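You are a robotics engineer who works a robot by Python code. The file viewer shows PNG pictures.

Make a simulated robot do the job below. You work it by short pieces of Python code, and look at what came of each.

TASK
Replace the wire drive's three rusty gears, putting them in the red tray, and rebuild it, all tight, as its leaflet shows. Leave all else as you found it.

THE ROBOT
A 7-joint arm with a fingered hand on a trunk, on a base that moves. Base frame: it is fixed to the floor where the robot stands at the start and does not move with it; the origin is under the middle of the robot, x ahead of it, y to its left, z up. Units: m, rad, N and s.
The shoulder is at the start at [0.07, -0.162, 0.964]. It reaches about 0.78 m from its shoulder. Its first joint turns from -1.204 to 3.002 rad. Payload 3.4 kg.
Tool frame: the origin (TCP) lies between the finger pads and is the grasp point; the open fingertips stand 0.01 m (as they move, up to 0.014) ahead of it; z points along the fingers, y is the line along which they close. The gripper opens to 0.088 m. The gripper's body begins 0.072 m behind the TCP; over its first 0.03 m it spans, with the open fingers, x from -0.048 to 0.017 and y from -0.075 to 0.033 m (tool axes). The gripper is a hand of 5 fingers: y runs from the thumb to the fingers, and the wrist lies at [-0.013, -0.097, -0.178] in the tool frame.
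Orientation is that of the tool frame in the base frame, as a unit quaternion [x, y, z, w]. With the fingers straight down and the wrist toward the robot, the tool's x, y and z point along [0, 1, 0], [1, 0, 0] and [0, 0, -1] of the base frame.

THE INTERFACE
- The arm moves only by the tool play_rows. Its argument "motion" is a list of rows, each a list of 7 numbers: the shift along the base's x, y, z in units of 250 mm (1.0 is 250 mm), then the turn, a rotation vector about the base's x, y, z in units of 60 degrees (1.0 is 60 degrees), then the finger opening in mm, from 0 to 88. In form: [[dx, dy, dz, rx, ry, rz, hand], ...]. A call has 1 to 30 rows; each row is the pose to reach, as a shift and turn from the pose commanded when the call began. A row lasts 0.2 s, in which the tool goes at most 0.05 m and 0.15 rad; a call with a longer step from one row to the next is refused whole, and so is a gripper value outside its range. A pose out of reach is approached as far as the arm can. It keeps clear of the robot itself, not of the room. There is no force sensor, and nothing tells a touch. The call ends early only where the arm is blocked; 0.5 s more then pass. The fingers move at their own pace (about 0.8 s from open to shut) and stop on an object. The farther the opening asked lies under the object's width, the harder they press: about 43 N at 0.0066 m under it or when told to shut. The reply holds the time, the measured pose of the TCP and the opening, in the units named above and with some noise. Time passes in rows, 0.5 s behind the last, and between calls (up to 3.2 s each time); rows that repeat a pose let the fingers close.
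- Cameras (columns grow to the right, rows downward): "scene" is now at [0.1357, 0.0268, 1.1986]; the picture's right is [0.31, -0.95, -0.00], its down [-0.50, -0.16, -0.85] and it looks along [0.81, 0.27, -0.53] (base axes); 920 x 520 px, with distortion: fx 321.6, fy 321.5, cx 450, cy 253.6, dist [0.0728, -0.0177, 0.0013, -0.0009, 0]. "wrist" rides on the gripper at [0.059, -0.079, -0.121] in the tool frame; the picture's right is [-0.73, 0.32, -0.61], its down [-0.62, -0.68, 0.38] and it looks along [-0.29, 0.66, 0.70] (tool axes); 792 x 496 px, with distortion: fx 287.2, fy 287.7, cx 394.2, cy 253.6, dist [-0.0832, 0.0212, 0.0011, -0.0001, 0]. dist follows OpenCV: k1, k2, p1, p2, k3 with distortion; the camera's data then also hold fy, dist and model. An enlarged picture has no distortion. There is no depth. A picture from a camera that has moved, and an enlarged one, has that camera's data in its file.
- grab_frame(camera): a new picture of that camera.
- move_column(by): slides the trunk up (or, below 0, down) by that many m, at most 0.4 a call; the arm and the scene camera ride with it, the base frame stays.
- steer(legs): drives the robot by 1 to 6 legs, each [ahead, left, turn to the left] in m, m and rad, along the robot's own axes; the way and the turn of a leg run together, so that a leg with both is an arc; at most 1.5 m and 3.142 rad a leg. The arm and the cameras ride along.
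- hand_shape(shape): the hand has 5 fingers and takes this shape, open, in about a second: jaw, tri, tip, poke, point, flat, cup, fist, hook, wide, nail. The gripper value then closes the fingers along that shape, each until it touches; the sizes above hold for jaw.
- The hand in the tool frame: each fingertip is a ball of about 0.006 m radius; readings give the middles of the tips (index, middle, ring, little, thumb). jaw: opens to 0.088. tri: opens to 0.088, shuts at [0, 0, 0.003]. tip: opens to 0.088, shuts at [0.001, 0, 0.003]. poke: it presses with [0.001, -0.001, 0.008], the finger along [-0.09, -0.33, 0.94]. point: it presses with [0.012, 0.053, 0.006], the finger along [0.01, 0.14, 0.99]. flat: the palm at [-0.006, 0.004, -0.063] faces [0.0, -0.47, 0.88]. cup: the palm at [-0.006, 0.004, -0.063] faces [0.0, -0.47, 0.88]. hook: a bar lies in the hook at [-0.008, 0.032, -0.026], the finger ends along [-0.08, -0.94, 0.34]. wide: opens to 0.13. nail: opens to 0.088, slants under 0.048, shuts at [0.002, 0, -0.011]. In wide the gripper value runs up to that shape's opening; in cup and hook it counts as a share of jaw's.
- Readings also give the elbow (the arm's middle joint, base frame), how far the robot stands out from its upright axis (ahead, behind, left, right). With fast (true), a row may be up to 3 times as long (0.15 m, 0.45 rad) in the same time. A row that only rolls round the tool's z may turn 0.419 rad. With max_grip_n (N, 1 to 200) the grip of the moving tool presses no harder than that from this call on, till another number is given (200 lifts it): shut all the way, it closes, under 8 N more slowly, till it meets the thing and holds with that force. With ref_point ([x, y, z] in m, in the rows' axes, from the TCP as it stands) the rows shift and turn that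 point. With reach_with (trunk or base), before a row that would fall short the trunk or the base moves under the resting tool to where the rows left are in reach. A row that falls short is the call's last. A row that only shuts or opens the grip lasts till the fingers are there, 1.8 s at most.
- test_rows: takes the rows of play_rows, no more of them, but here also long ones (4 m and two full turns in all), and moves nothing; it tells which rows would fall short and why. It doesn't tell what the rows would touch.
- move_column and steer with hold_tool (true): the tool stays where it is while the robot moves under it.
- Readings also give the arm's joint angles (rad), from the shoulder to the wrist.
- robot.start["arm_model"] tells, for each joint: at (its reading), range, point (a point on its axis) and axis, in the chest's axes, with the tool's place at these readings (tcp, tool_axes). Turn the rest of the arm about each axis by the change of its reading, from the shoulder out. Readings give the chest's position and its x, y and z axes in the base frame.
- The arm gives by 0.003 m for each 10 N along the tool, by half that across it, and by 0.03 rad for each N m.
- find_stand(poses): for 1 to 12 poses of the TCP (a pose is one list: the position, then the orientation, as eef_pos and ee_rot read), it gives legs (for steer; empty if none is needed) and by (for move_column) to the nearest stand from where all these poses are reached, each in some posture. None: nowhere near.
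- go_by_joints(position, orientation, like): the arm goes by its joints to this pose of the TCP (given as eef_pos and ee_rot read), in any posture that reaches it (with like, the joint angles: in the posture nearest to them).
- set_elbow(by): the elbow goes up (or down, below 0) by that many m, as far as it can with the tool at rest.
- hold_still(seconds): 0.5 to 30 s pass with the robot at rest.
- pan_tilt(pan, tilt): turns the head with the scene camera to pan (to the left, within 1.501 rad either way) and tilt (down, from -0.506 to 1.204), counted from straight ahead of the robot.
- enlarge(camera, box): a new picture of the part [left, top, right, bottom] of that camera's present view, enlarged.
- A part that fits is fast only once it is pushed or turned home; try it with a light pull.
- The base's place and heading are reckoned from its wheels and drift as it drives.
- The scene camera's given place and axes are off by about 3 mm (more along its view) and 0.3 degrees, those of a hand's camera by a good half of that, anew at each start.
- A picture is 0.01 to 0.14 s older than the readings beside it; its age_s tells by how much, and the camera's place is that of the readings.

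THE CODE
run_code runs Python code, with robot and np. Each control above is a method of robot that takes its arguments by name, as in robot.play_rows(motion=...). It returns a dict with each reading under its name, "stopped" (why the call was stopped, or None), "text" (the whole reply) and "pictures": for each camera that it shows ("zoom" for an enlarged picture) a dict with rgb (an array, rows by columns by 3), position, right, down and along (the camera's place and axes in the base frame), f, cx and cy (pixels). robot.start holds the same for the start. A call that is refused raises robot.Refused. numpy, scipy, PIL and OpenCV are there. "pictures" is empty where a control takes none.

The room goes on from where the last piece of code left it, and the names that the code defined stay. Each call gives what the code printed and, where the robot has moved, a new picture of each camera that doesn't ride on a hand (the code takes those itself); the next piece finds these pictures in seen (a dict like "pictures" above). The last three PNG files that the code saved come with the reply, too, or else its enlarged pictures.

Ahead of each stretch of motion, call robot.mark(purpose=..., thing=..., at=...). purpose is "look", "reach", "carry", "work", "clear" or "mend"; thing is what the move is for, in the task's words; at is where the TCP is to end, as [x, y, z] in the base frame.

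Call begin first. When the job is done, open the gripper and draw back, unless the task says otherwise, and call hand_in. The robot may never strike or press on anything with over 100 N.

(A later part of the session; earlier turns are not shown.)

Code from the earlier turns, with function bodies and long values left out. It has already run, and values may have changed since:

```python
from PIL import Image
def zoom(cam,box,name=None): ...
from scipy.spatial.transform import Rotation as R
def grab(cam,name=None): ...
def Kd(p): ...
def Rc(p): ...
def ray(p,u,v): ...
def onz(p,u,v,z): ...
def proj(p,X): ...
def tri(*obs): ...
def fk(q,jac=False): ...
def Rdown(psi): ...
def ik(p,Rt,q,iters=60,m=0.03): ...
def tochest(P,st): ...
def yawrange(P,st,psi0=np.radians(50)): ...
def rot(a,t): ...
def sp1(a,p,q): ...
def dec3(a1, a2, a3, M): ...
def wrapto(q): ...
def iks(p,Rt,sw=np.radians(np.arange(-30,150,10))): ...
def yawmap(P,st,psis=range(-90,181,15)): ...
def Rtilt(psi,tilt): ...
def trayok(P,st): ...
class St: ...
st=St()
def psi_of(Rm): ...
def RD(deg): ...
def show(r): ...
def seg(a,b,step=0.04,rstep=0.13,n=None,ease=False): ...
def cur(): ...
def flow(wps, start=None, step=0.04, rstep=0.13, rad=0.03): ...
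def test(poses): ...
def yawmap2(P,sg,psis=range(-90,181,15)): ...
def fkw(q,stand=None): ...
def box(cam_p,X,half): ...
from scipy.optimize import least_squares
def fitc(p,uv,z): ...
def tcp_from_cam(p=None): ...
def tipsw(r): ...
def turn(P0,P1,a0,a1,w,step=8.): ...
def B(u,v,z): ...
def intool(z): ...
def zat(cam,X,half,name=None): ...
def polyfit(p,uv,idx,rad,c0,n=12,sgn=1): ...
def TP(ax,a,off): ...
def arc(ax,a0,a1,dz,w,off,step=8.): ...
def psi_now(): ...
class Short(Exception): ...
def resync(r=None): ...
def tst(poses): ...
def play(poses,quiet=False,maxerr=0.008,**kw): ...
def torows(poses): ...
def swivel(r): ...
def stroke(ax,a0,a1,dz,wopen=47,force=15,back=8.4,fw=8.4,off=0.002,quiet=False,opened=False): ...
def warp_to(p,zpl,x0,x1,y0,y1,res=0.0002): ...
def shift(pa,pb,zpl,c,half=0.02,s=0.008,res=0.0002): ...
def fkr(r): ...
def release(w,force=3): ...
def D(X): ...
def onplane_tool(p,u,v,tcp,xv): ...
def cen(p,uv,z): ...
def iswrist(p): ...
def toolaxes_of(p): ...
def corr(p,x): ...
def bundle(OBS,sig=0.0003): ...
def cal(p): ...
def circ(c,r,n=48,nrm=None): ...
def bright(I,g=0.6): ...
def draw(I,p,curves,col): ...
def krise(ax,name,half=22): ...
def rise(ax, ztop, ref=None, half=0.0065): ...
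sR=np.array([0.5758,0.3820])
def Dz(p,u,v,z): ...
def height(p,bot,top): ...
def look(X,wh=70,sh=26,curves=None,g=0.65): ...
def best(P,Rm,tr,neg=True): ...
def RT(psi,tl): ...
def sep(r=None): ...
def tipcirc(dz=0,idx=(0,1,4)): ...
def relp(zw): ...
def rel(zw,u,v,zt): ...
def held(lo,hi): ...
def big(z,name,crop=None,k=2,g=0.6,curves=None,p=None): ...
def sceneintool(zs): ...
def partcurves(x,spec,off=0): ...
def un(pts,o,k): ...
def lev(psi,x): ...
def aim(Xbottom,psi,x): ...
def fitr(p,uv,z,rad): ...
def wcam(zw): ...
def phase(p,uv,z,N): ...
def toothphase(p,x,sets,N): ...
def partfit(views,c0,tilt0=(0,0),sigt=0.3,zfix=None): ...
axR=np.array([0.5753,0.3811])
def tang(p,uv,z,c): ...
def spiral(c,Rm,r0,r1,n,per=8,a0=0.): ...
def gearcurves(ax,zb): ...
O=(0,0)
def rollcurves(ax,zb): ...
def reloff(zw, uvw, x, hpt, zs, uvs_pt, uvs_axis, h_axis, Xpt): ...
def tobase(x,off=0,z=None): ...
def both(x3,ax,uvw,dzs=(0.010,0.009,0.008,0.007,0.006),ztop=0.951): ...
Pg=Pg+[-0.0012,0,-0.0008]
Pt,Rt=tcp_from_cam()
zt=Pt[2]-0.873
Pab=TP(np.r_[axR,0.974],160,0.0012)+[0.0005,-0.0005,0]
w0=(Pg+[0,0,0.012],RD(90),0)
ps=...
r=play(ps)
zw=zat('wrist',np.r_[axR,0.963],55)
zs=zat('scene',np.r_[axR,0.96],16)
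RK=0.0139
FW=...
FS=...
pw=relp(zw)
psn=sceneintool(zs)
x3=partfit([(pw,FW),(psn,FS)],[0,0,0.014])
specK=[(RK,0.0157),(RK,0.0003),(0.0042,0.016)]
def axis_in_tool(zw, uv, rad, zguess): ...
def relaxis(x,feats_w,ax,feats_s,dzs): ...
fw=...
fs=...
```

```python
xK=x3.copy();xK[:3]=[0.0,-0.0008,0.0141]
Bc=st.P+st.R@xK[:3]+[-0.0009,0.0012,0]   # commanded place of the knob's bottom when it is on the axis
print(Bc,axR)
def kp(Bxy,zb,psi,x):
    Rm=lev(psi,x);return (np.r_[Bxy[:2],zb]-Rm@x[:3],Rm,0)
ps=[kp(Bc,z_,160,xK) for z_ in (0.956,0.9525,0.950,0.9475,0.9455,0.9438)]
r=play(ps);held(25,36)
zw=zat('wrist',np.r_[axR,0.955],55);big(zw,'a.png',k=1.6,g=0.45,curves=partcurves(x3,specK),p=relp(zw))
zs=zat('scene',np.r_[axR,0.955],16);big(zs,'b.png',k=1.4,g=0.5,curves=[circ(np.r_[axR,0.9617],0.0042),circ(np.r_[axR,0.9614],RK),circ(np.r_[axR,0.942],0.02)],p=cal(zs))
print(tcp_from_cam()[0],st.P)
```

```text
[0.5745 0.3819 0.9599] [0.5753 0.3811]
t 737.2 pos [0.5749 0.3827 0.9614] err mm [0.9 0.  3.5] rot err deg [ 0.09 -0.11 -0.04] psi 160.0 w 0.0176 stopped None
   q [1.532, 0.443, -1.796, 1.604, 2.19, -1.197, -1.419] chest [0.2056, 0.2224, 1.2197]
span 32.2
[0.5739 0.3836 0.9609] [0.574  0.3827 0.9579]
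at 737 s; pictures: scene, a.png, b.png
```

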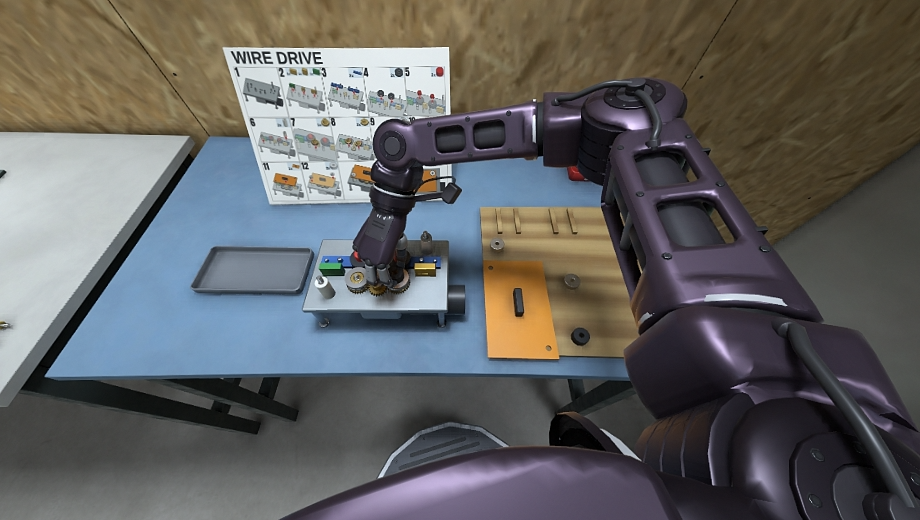

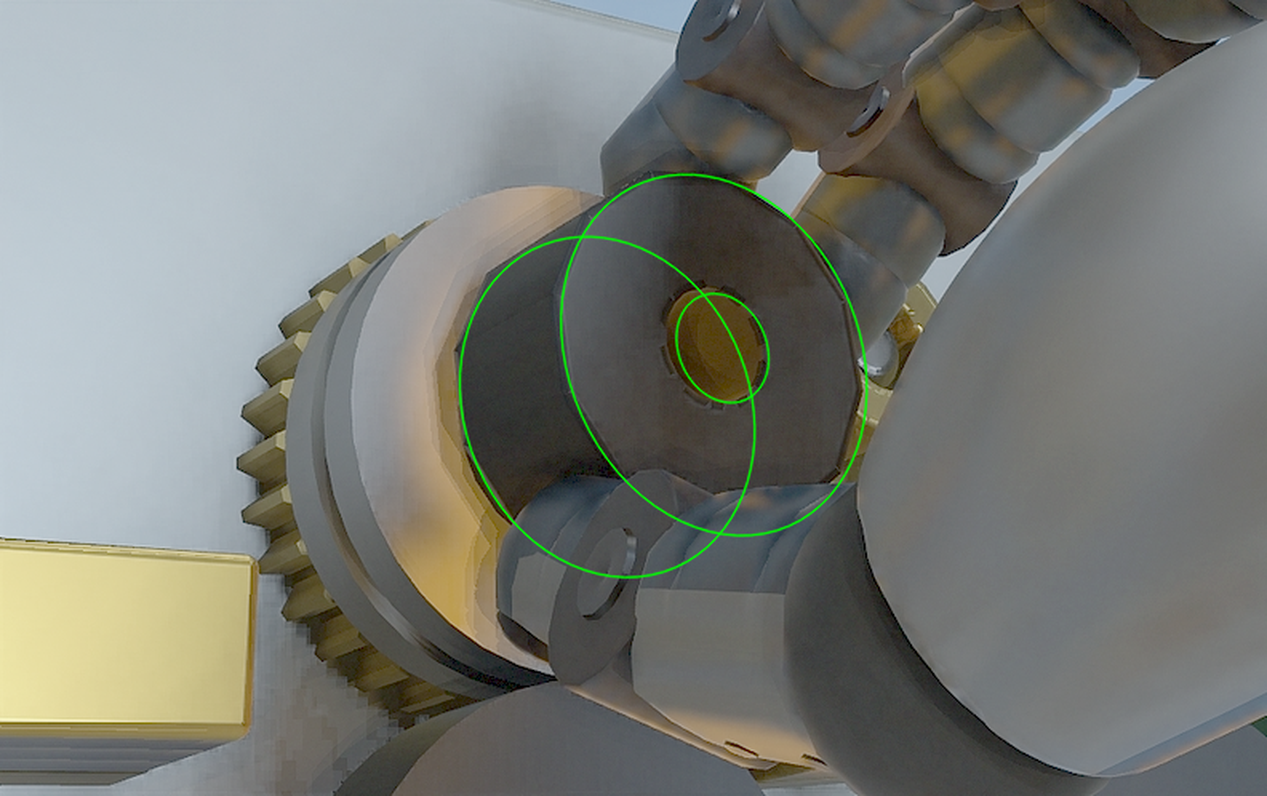

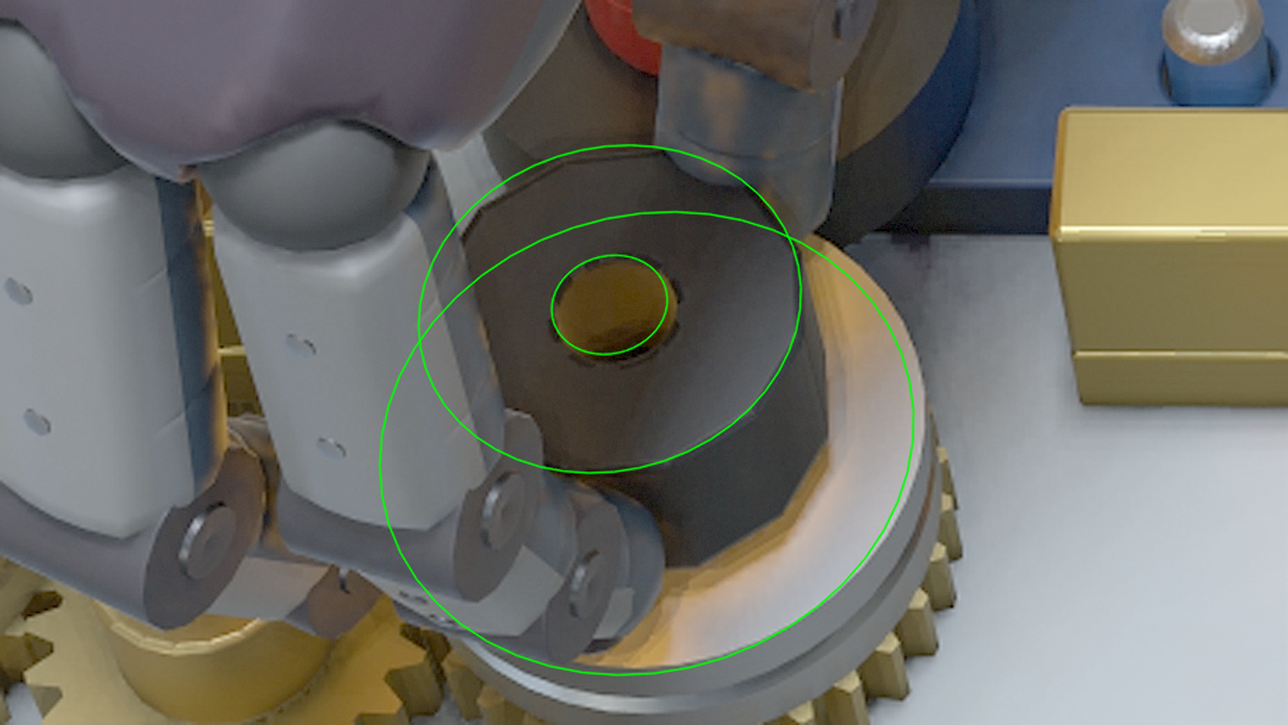

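```python
robot.mark(purpose='work',thing='screw the right knob down',at=[axR[0],axR[1],0.956])
n=14;AXR=np.array([0.5746,0.3819])
ps=[kp(Bc[:2]+(AXR-Bc[:2])*t,0.9438-0.0006*t,160-115*t,xK) for t in np.arange(1,n+1)/n]
r=play(ps);held(25,36)
zw=zat('wrist',np.r_[axR,0.955],55);big(zw,'a.png',k=1.6,g=0.45,curves=partcurves(x3,specK),p=relp(zw))
zs=zat('scene',np.r_[axR,0.955],16);big(zs,'b.png',k=1.4,g=0.5,curves=[circ(np.r_[axR,0.9617],0.0042),circ(np.r_[axR,0.9614],RK),circ(np.r_[axR,0.942],0.02)],p=cal(zs))
print(tcp_from_cam()[0],st.P,swivel(r))
```

```text
t 740.4 pos [0.5767 0.3803 0.9602] err mm [ 1.2 -1.8  2.9] rot err deg [ 0.26  0.17 -0.07] psi 44.9 w 0.0163 stopped None
   q [1.534, 0.576, -1.876, 2.311, 0.66, -1.25, 1.578] chest [0.2057, 0.2224, 1.2199]
span 32.0
[0.5769 0.3807 0.9601] [0.5755 0.3821 0.9573] 98.83400807722104
at 740 s; pictures: scene, a.png, b.png
```

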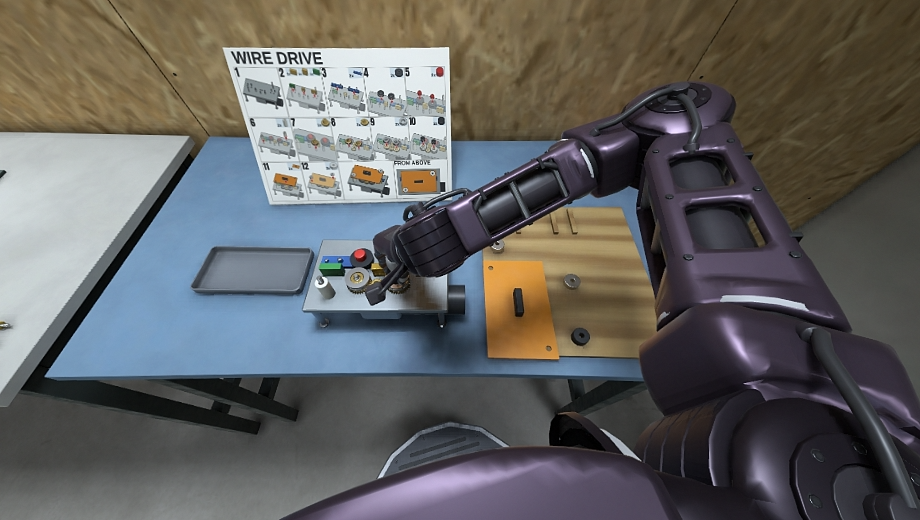

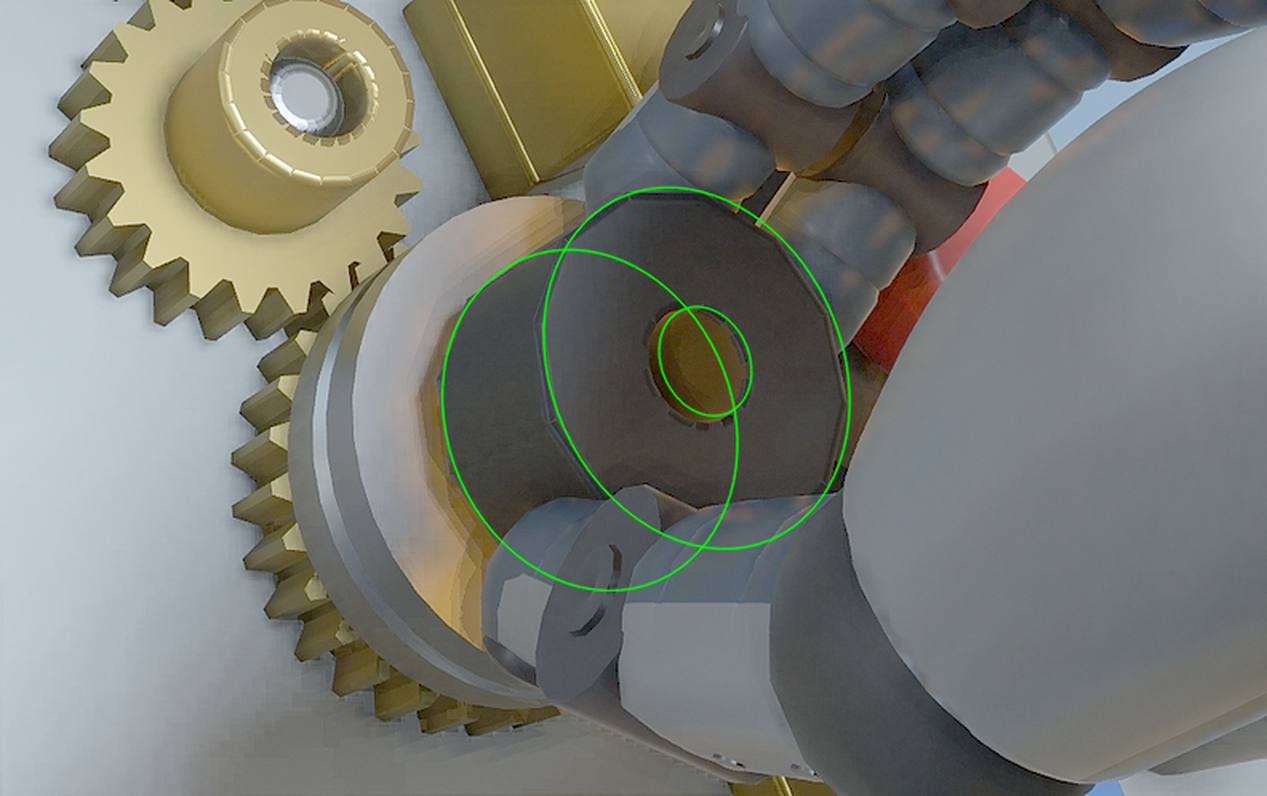

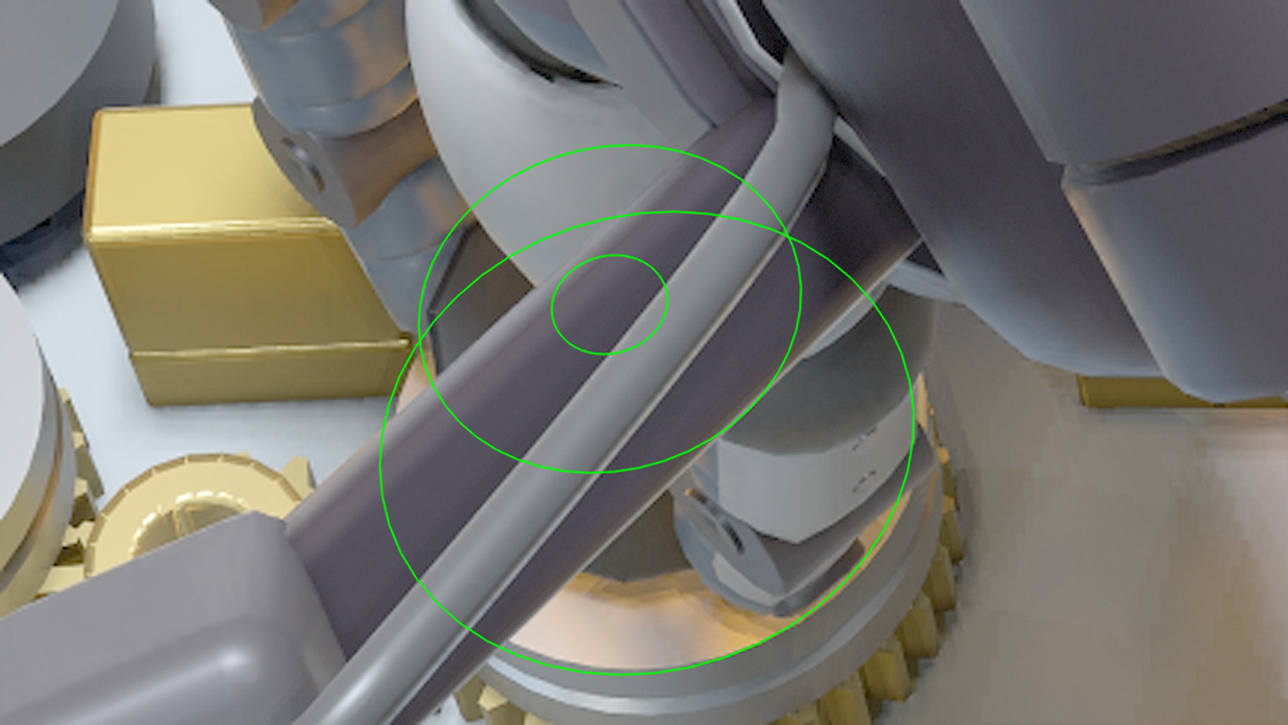

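```python
def screw(ax,z,a0,a1,dz,wopen,force,off,meas=None,back=8.4,fw=8.4):
    ax=np.r_[ax[:2],z];Pg=TP(ax,a0,off);a=psi_now()
    ps=[(st.P.copy(),st.R.copy(),wopen)];ax0=st.P-TP([0,0,0],a,off)
    n=max(1,int(np.ceil(abs(a0-a)/back-1e-6)))
    for t in np.arange(1,n+1)/n:
        b=a+(a0-a)*t;ps.append((TP(ax0+(ax-ax0)*t,b,off),RD(b),wopen))
    ps+=[(Pg,RD(a0),0)]
    play(ps,quiet=True,max_grip_n=force);r0=st.last
    if r0['width']<0.008: show(r0);raise Short('nothing gripped')
    m=meas() if meas else None
    r=play(arc(ax,a0,a1,dz,0,off,fw),quiet=True)
    f=lambda r_:np.round((np.array(r_['eef_pos'])-(Pg if r_ is r0 else st.P))*1e3,1)
    sp=lambda r_:round(((r_['fingertips'][0][1]+r_['fingertips'][1][1])/2-r_['fingertips'][4][1])*1e3,1)
    print('t',r['time'],'err',f(r0),f(r),'span',sp(r0),sp(r),'psi %.1f'%psi_of(R.from_quat(r['ee_rot']).as_matrix()),'swivel',round(swivel(r)),'chest',r['chest position'][2],'meas',m)
    return r
IM=[]
def mR():
    h,s,I=rise(sR,0.958);IM.append(I);return round(h*1e3,1),round(float(s))
AXR=np.array([0.5750,0.3813])
for k in (1,2):
    screw(AXR,0.9590-0.0004*k,160,45,-0.0015,38,12,0.0012,mR)
Image.fromarray(np.hstack([I[100:420,300:620] for I in IM])).resize((1280,640)).save('a.png')
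```

```text
t 750.1 err [1.3 0.3 1.6] [-0.4  1.   2.5] span 31.8 32.5 psi 45.0 swivel 102 chest 1.2109 meas (np.float64(3.0), 55)
t 759.8 err [0.3 0.3 1.8] [0.2 0.7 2.7] span 33.0 32.3 psi 45.0 swivel 103 chest 1.213 meas (np.float64(2.8), 55)
at 760 s; pictures: scene, a.png
```

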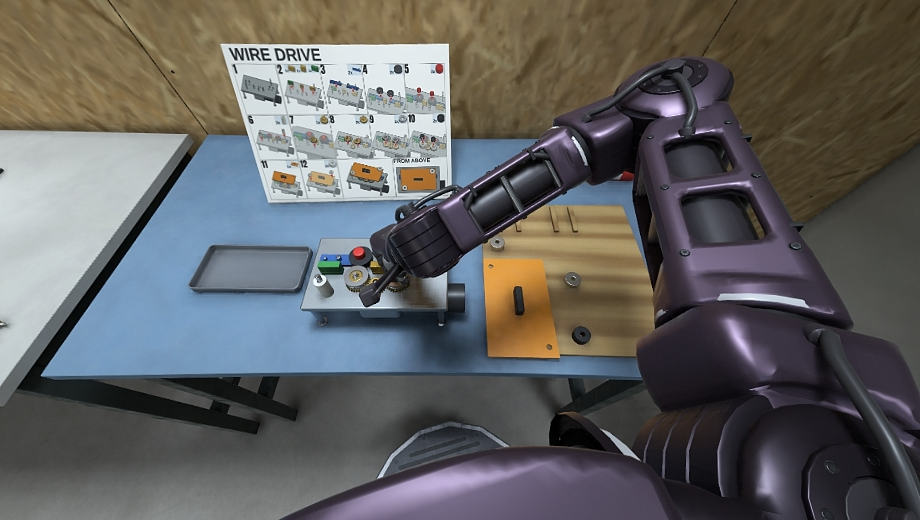

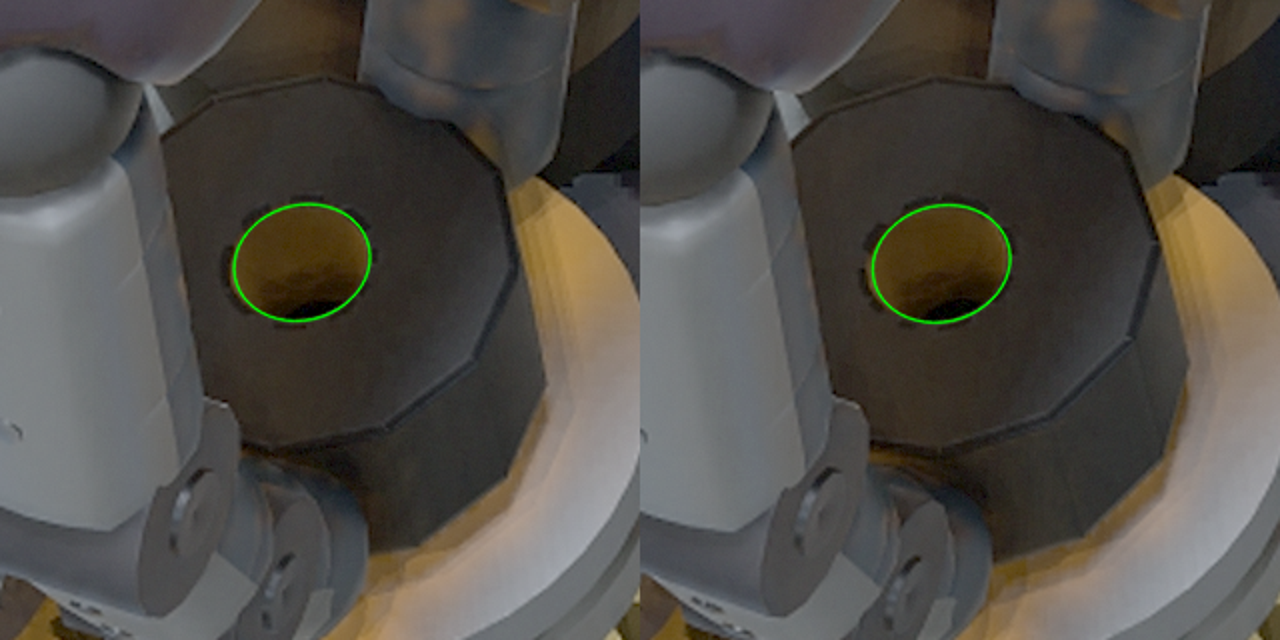

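```python
IM=[]
for k in (3,4,5,6):
    screw(AXR,0.9585-0.0004*k,160,45,-0.0006,38,12,0.0012,mR)
Image.fromarray(np.hstack([I[100:420,300:620] for I in IM])).save('a.png')
```

```text
t 768.9 err [ 0.1 -0.  -0.7] [ 0.3 -0.3  0.2] span 32.5 31.8 psi 44.8 swivel 102 chest 1.2106 meas (np.float64(2.2), 57)
t 777.8 err [0.2 2.2 0.3] [ 0.5 -1.3  0.2] span 31.5 31.2 psi 44.6 swivel 102 chest 1.2094 meas (np.float64(2.0), 51)
t 786.6 err [0.3 1.4 1.9] [-0.9 -0.6  1.8] span 33.5 32.7 psi 44.7 swivel 102 chest 1.2117 meas (np.float64(1.8), 55)
t 795.7 err [1.1 2.2 2. ] [ 1.2 -1.   1.7] span 32.5 31.5 psi 44.8 swivel 103 chest 1.2086 meas (np.float64(1.2), 54)
at 796 s; pictures: scene, a.png
```

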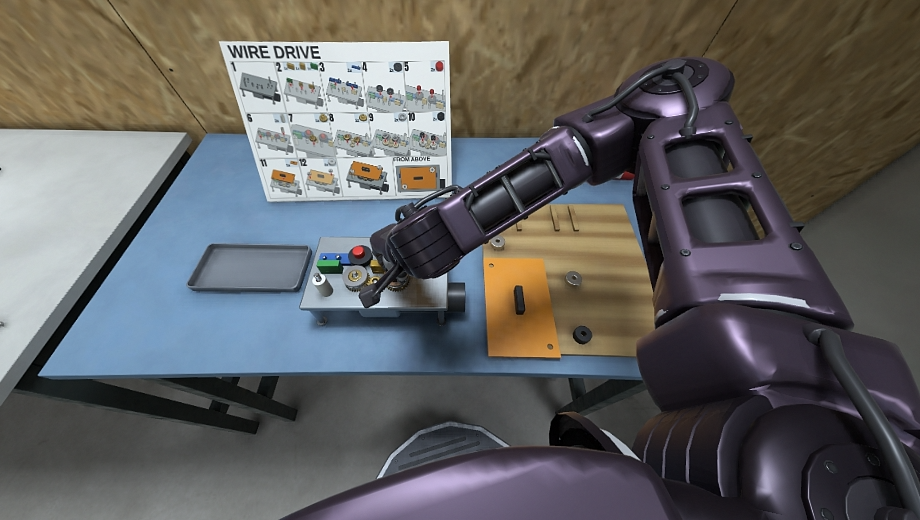

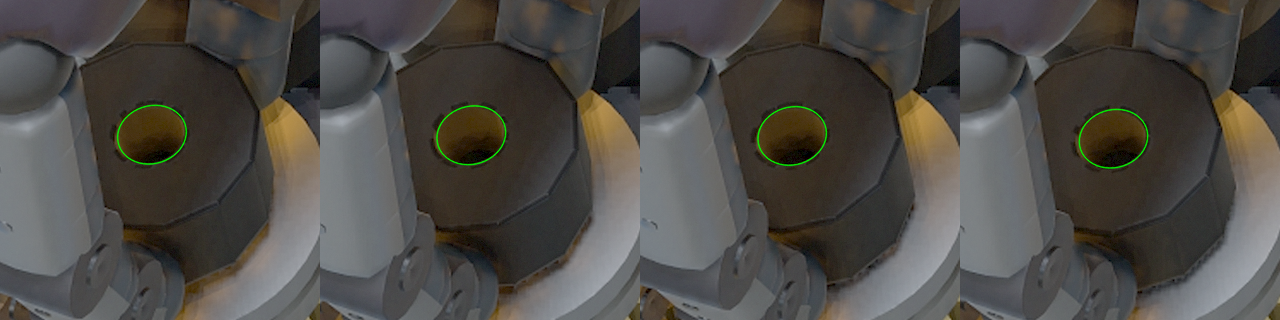

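```python
pW=grab('wrist');cW=proj(intool(pW) if False else relp(zat('wrist',st.P,50)),[0,-0.0012,0.003]);
WB=[float(v) for v in box(pW,tcp_from_cam(pW)[0]+[0,0,-0.003],45)];print(WB)
WI=[]
def wshot():
    z=zoom('wrist',WB);WI.append(bright(z['rgb'],0.45)[40:460,190:610]);return z
def mRw():
    wshot();return mR()
IM=[]
for k in (7,8):
    screw(AXR,0.9580-0.0004*k,160,45,-0.0004,38,12,0.0012,mRw);wshot()
Image.fromarray(np.vstack([np.hstack(WI[:2]),np.hstack(WI[2:4])])).resize((1260,1260),Image.LANCZOS).save('a.png')
```

```text
[309.73972490024124, 264.57353169704425, 453.73972490024124, 354.57353169704425]
t 804.6 err [ 1.1  0.4 -0.5] [-1.1  0.8 -0.3] span 32.6 32.7 psi 44.6 swivel 102 chest 1.2091 meas (np.float64(0.8), 55)
t 814.1 err [-0.1  2.5  1.5] [1.4 0.3 1.7] span 32.7 32.4 psi 44.7 swivel 102 chest 1.2105 meas (np.float64(0.2), 51)
at 814 s; pictures: scene, a.png
```

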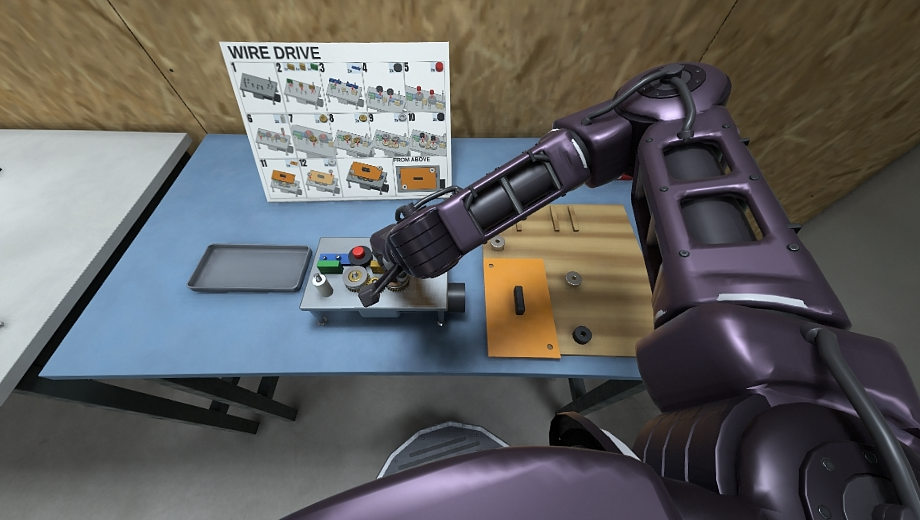

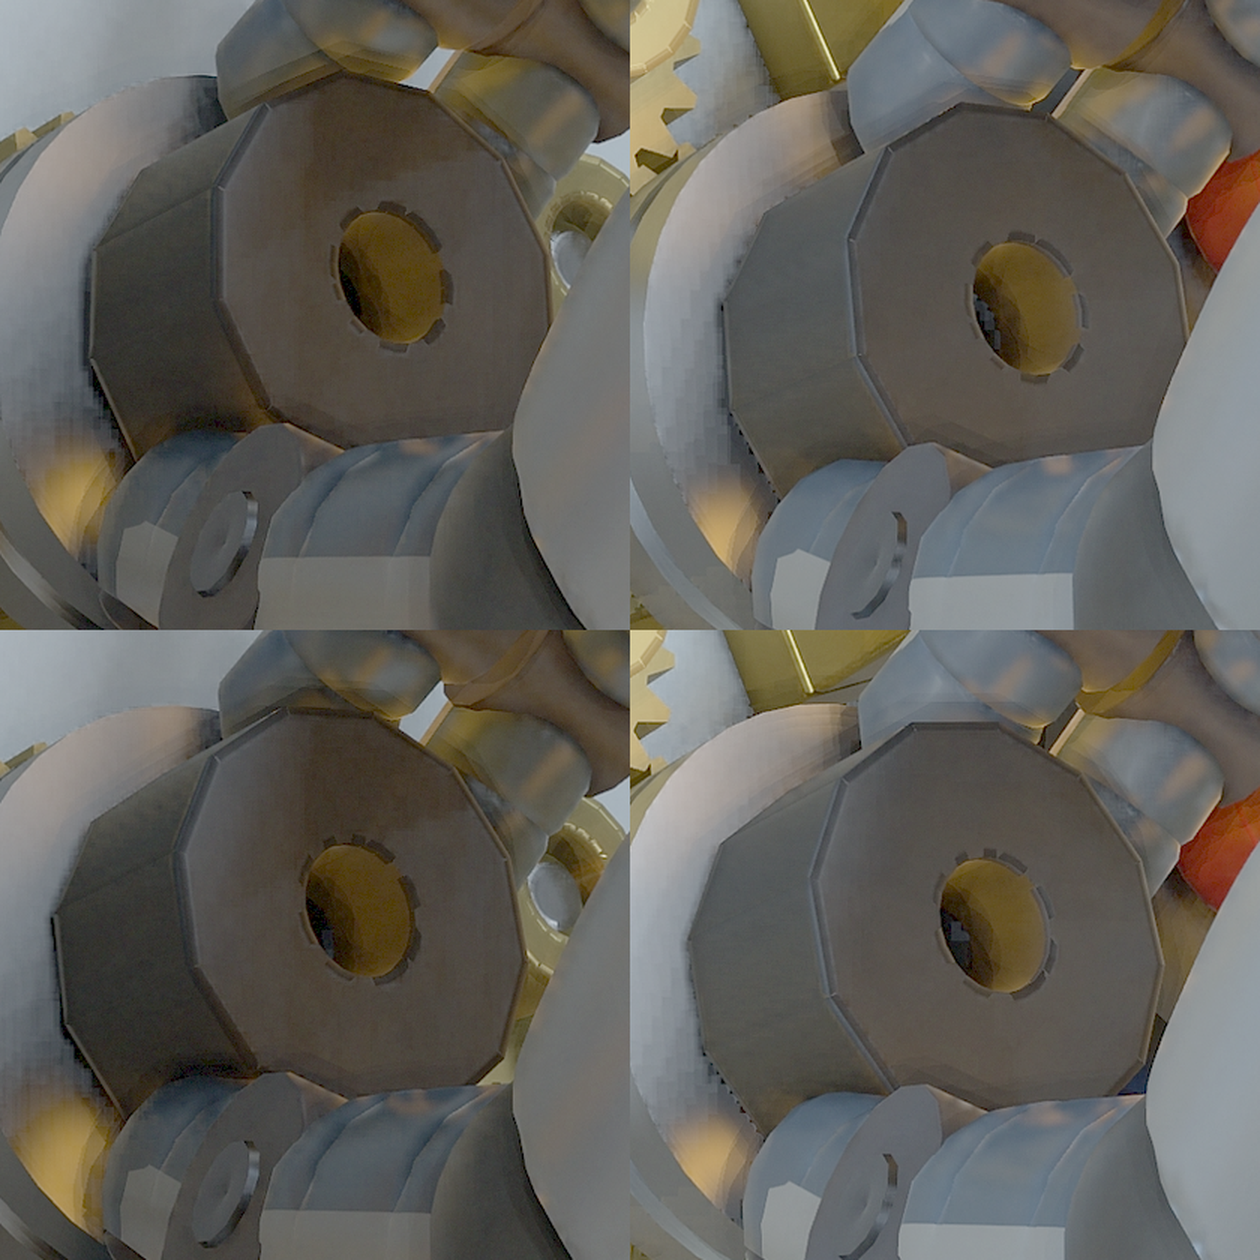

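```python
robot.mark(purpose='work',thing='tighten the right knob',at=[axR[0],axR[1],0.955])
WI=[];IM=[]
zD0=zat('scene',np.r_[0.60,0.30,0.92],60)
r=screw(AXR,0.9548,160,110,-0.0002,38,25,0.0012,mRw);wshot();show(r)
Image.fromarray(np.hstack(WI[:2])).resize((1260,630),Image.LANCZOS).save('a.png')
```

```text
t 821.2 err [0.2 1.7 1.5] [2.6 1.3 2.2] span 31.8 28.9 psi 109.8 swivel 116 chest 1.2118 meas (np.float64(0.0), 55)
t 821.2 pos [0.5772 0.3837 0.9568] err mm [2.6 1.3 2.2] rot err deg [ 0.34  0.06 -0.19] psi 109.8 w 0.0128 stopped None
   q [1.803, 0.59, -2.162, 2.012, 1.765, -0.438, -0.312] chest [0.2068, 0.2233, 1.2118]
at 821 s; pictures: scene, a.png
```

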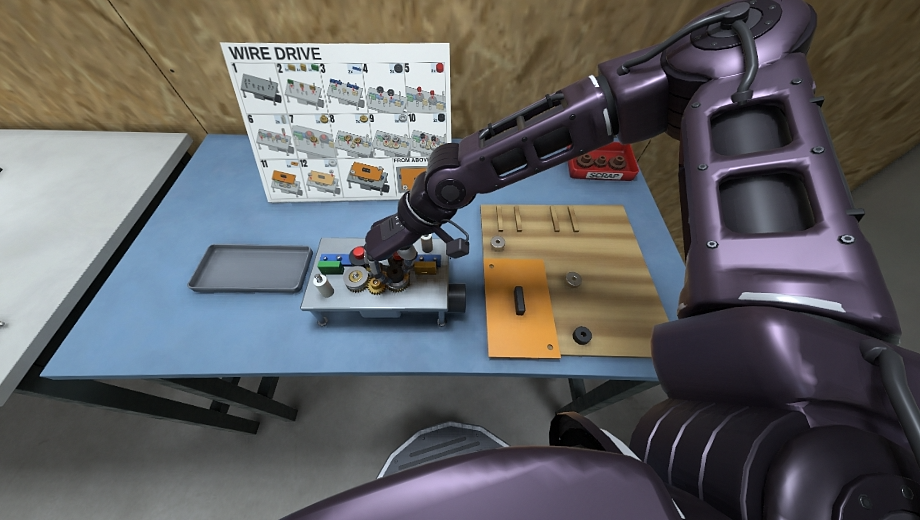

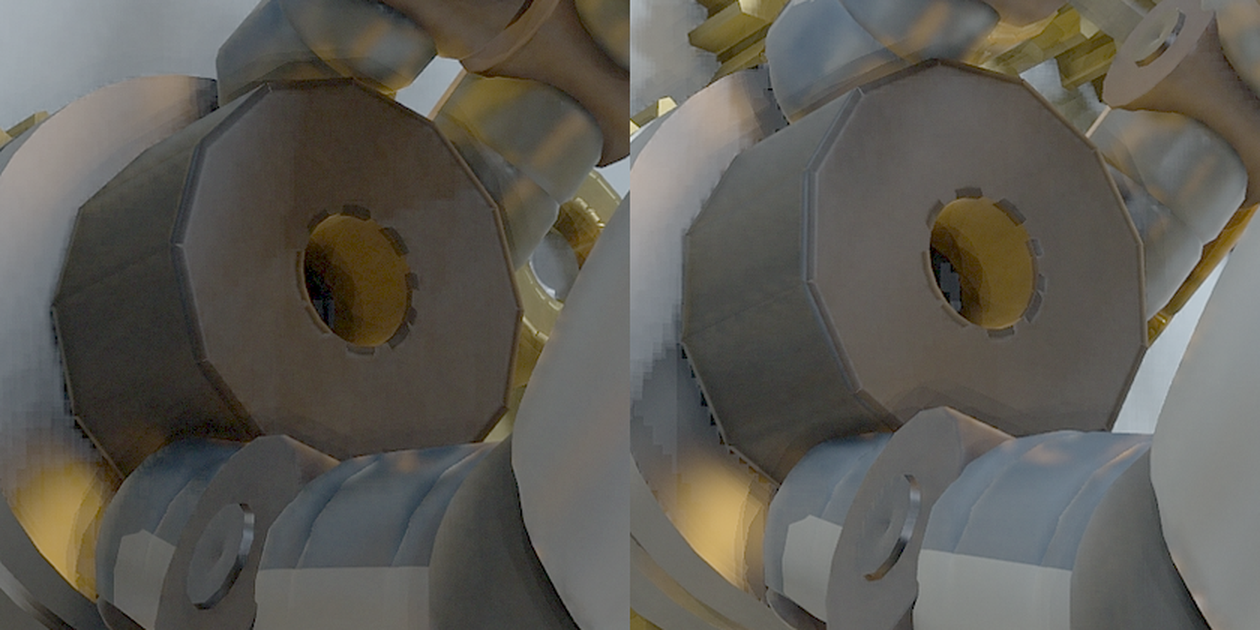

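```python
WI=[];wshot()
r=play(arc(np.r_[AXR,0.9546],110,85,0,0,0.0012,8.4));wshot();print(r['fingertips'],r['width'])
Image.fromarray(np.hstack(WI[:2])).resize((1260,630),Image.LANCZOS).save('a.png')
zs=zat('scene',np.r_[axR,0.955],16);big(zs,'b.png',k=1.4,g=0.5)
```

```text
t 822.3 pos [0.5759 0.3813 0.9555] err mm [ 0.8 -1.2  0.9] rot err deg [-0.11  0.   -0.27] psi 84.7 w 0.0122 stopped None
   q [1.728, 0.641, -2.054, 2.183, 0.986, -0.642, 0.75] chest [0.2062, 0.2215, 1.2089]
[[0.0096, 0.0133, 0.0035], [-0.0094, 0.01, 0.0033], [-0.021, -0.0039, -0.0552], [-0.0315, -0.0047, -0.0602], [0.0008, -0.0169, 0.0019]] 0.0122
at 822 s; pictures: scene, a.png, b.png
```

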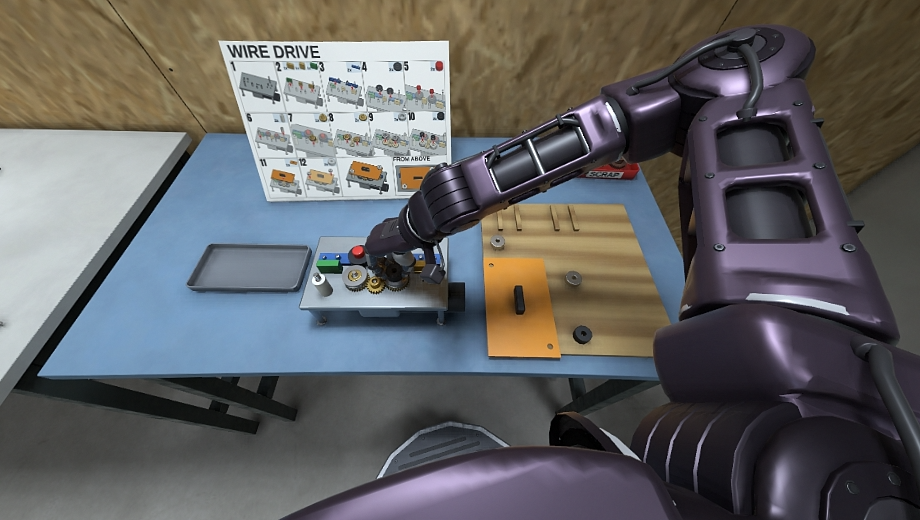

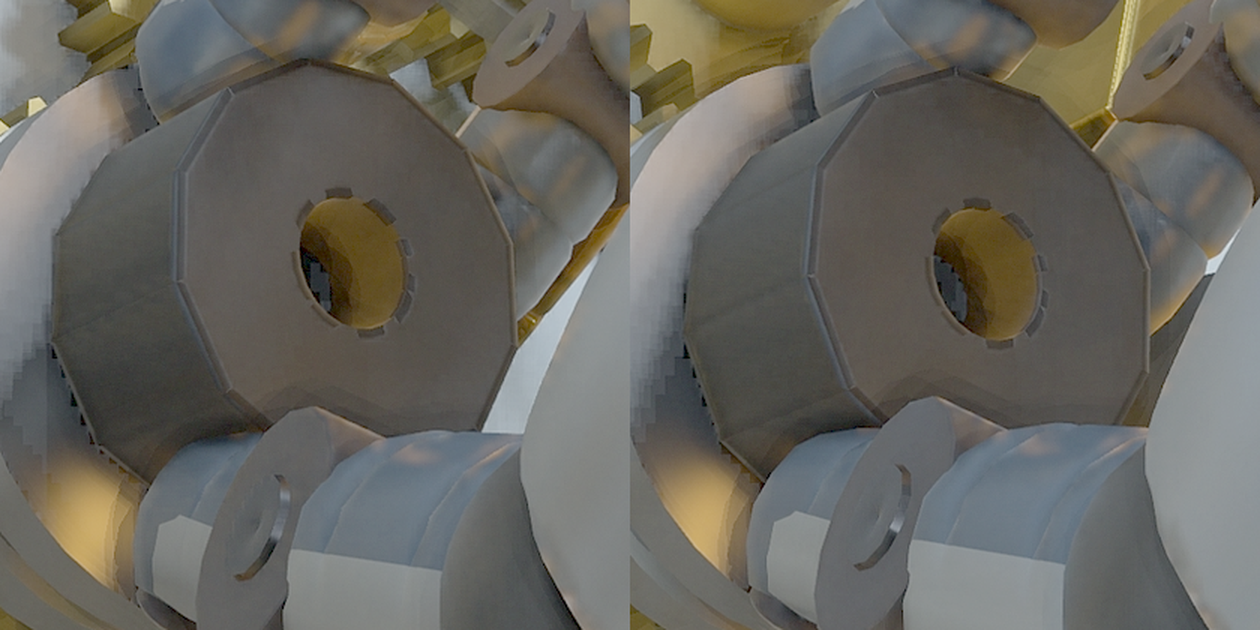

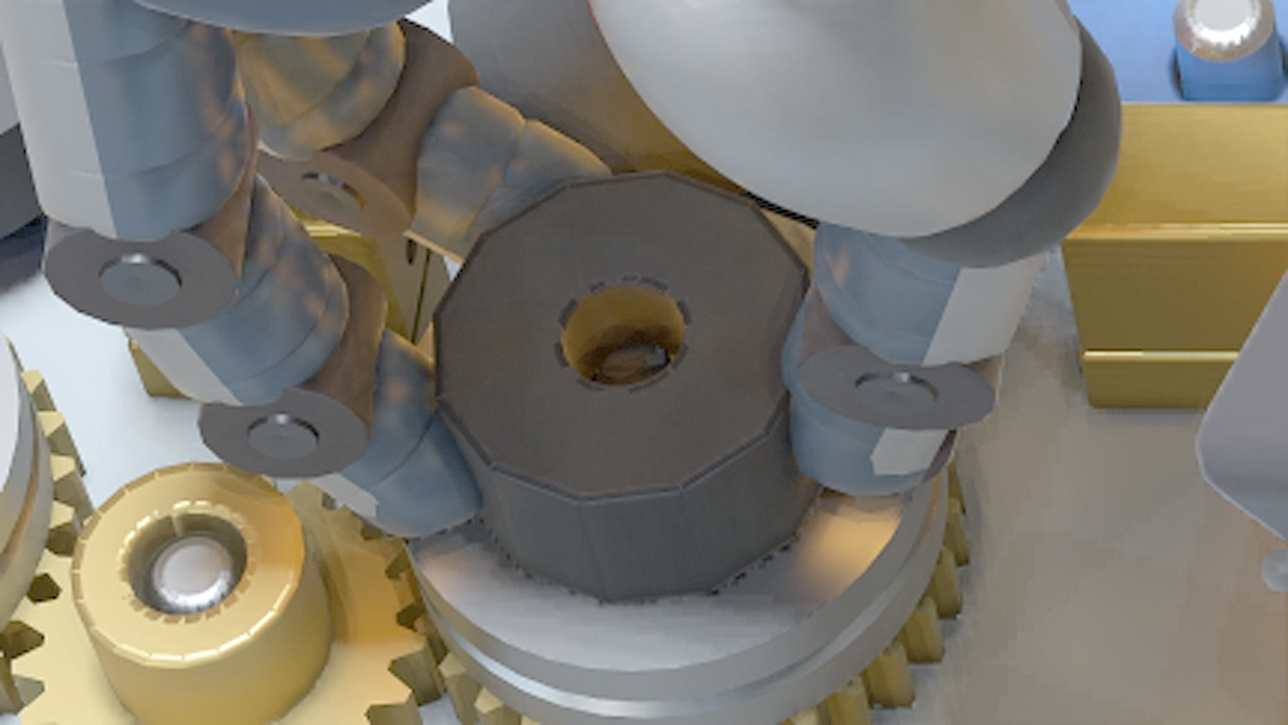

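```python
WI=[];wshot()
r=play(arc(np.r_[AXR,0.9546],85,45,-0.0002,0,0.0012,8.4));wshot();print(r['fingertips'],r['width'])
Image.fromarray(np.hstack(WI[:2])).resize((1260,630),Image.LANCZOS).save('a.png')
```

```text
t 823.6 pos [0.5757 0.3811 0.9565] err mm [-0.1 -1.   2.1] rot err deg [ 0.3   0.12 -0.03] psi 45.0 w 0.0124 stopped None
   q [1.606, 0.539, -1.901, 2.325, 0.705, -1.278, 1.6] chest [0.2058, 0.2226, 1.2026]
[[0.0082, 0.0137, 0.0035], [-0.0098, 0.011, 0.0025], [-0.021, -0.0039, -0.0552], [-0.0315, -0.0047, -0.0602], [-0.0015, -0.0169, 0.0024]] 0.0124
at 824 s; pictures: scene, a.png
```

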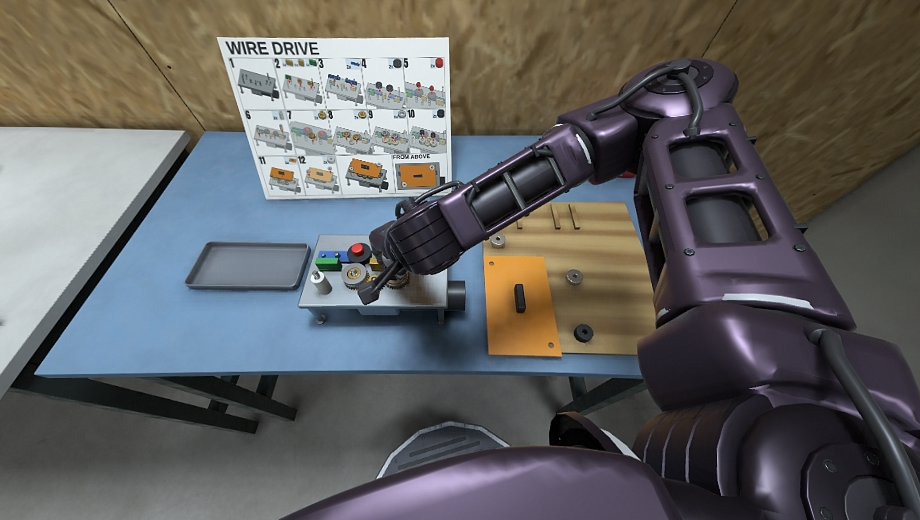

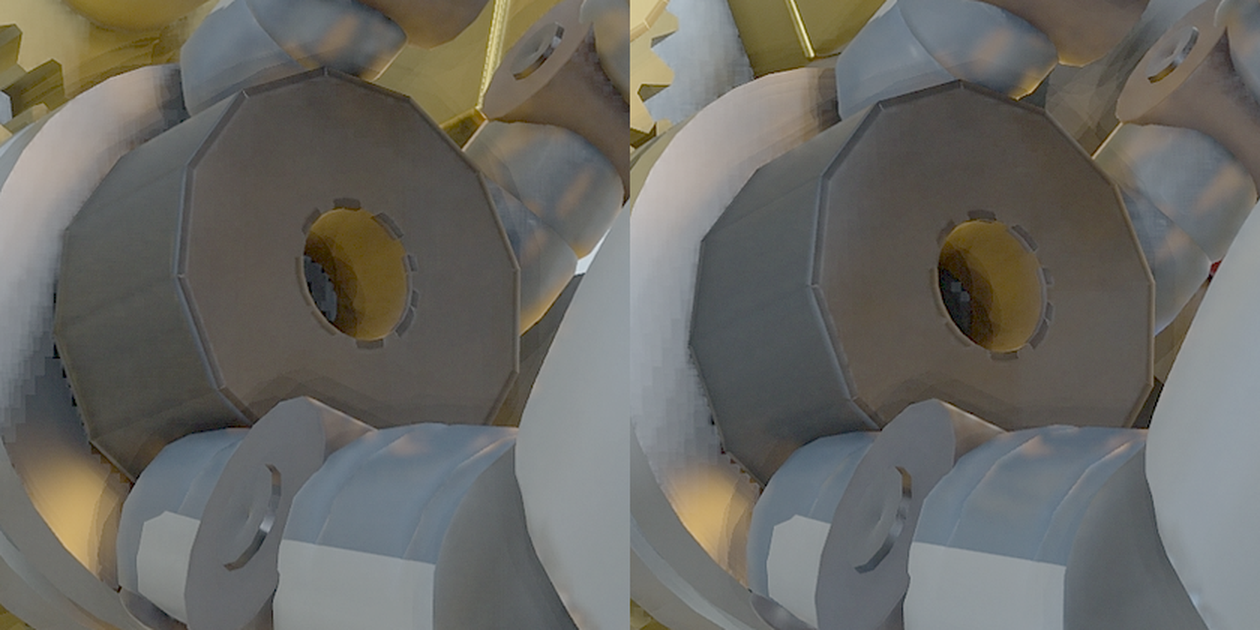

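```python
WI=[];IM=[]
r=screw(AXR,0.9545,160,110,-0.0002,38,25,0.0012,mRw);wshot();show(r);print(r['fingertips'])
Image.fromarray(np.hstack(WI[:2])).resize((1260,630),Image.LANCZOS).save('a.png')
zs=zat('scene',np.r_[axR,0.955],16);big(zs,'b.png',k=1.4,g=0.5)
```

```text
t 831.1 err [ 0.   1.2 -0.4] [ 2.7  2.8 -0.6] span 34.9 30.5 psi 109.7 swivel 117 chest 1.2048 meas (np.float64(-0.2), 50)
t 831.1 pos [0.5773 0.3852 0.9537] err mm [ 2.7  2.8 -0.6] rot err deg [ 0.7   0.01 -0.3 ] psi 109.7 w 0.0147 stopped None
   q [1.831, 0.586, -2.175, 2.021, 1.787, -0.426, -0.314] chest [0.2086, 0.2246, 1.2048]
[[0.0069, 0.0145, 0.0044], [-0.0084, 0.0163, 0.0041], [-0.0211, -0.0045, -0.0555], [-0.0309, -0.0059, -0.0593], [-0.0054, -0.0151, 0.0021]]
at 831 s; pictures: scene, a.png, b.png
```

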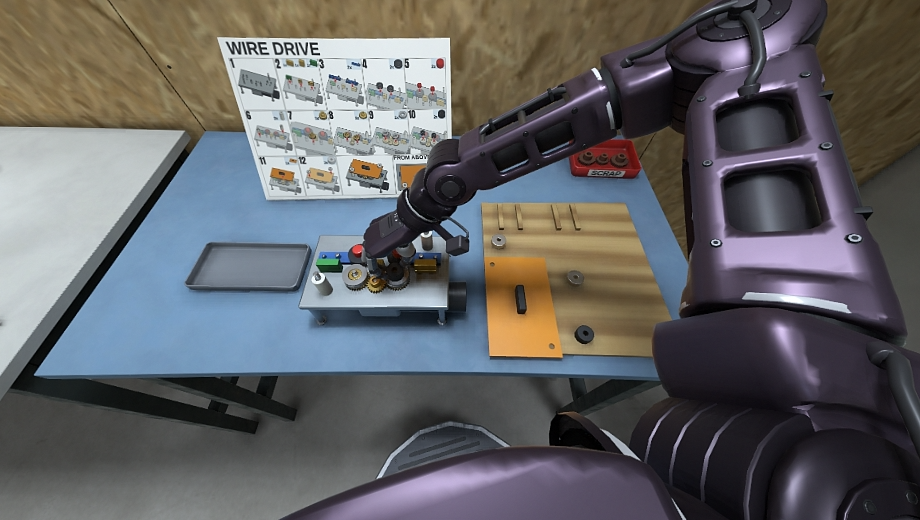

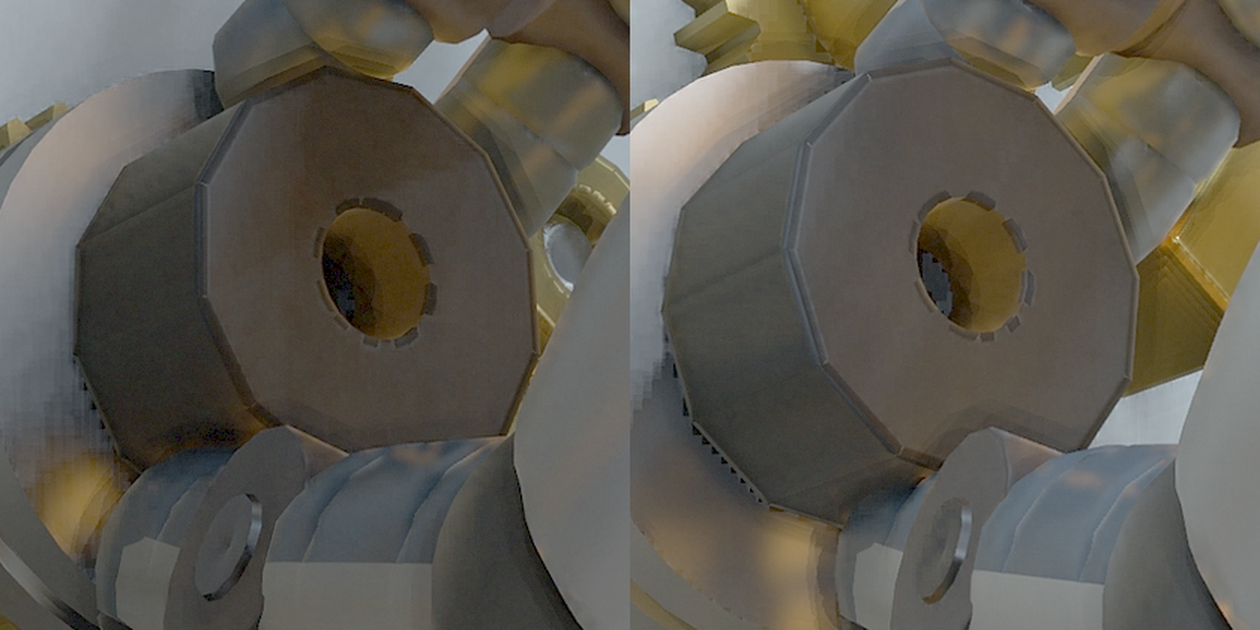

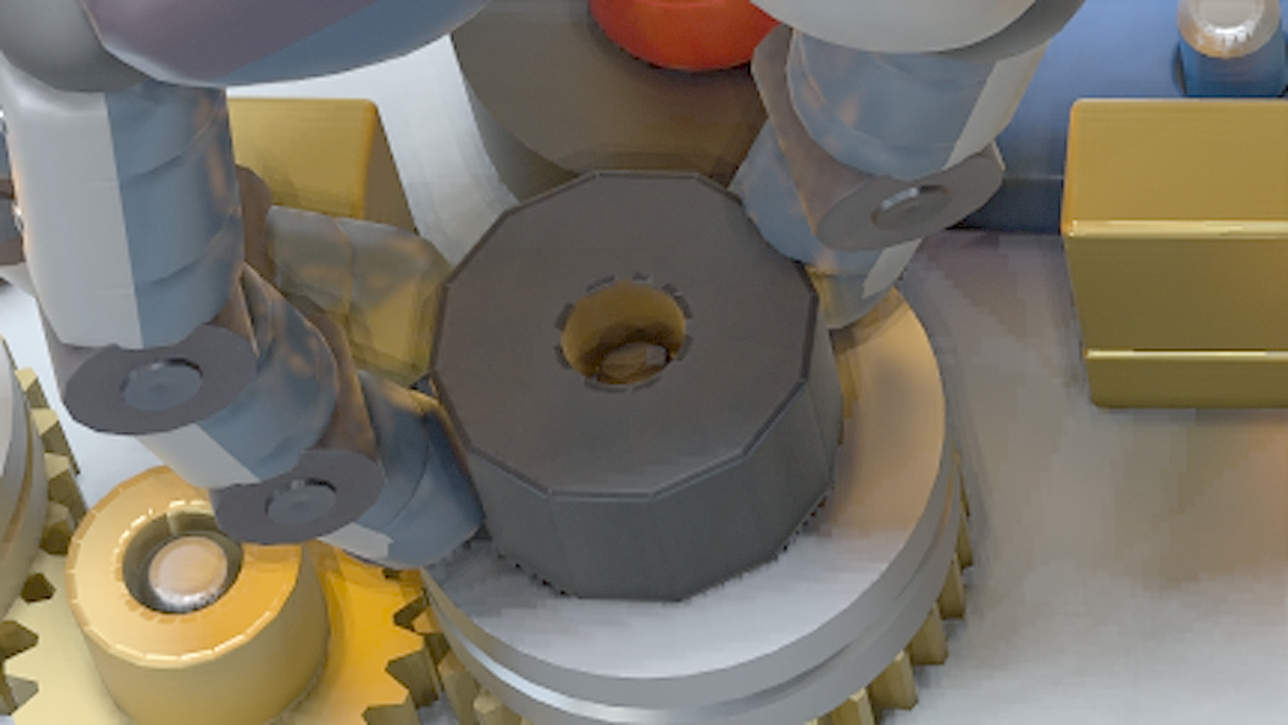

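```python
zs0=zs
r=play(arc(np.r_[AXR,0.9546],110,94,0,0,0.0012,8.4));print(r['fingertips'],r['width'])
zs=zat('scene',np.r_[axR,0.955],16)
I=np.hstack([bright(z['rgb'],0.5)[60:480,250:680] for z in (zs0,zs)]);Image.fromarray(I).resize((1290,630),Image.LANCZOS).save('a.png')
```

```text
t 832.1 pos [0.5791 0.3852 0.9537] err mm [ 4.2  2.7 -0.9] rot err deg [ 0.34  0.01 -0.22] psi 93.8 w 0.0145 stopped None
   q [1.81, 0.62, -2.143, 2.129, 1.203, -0.482, 0.452] chest [0.2095, 0.2254, 1.2049]
[[0.0078, 0.0141, 0.004], [-0.005, 0.0151, 0.0023], [-0.0211, -0.0045, -0.0555], [-0.0309, -0.0059, -0.0593], [-0.0072, -0.0131, 0.0015]] 0.0145
at 833 s; pictures: scene, a.png
```

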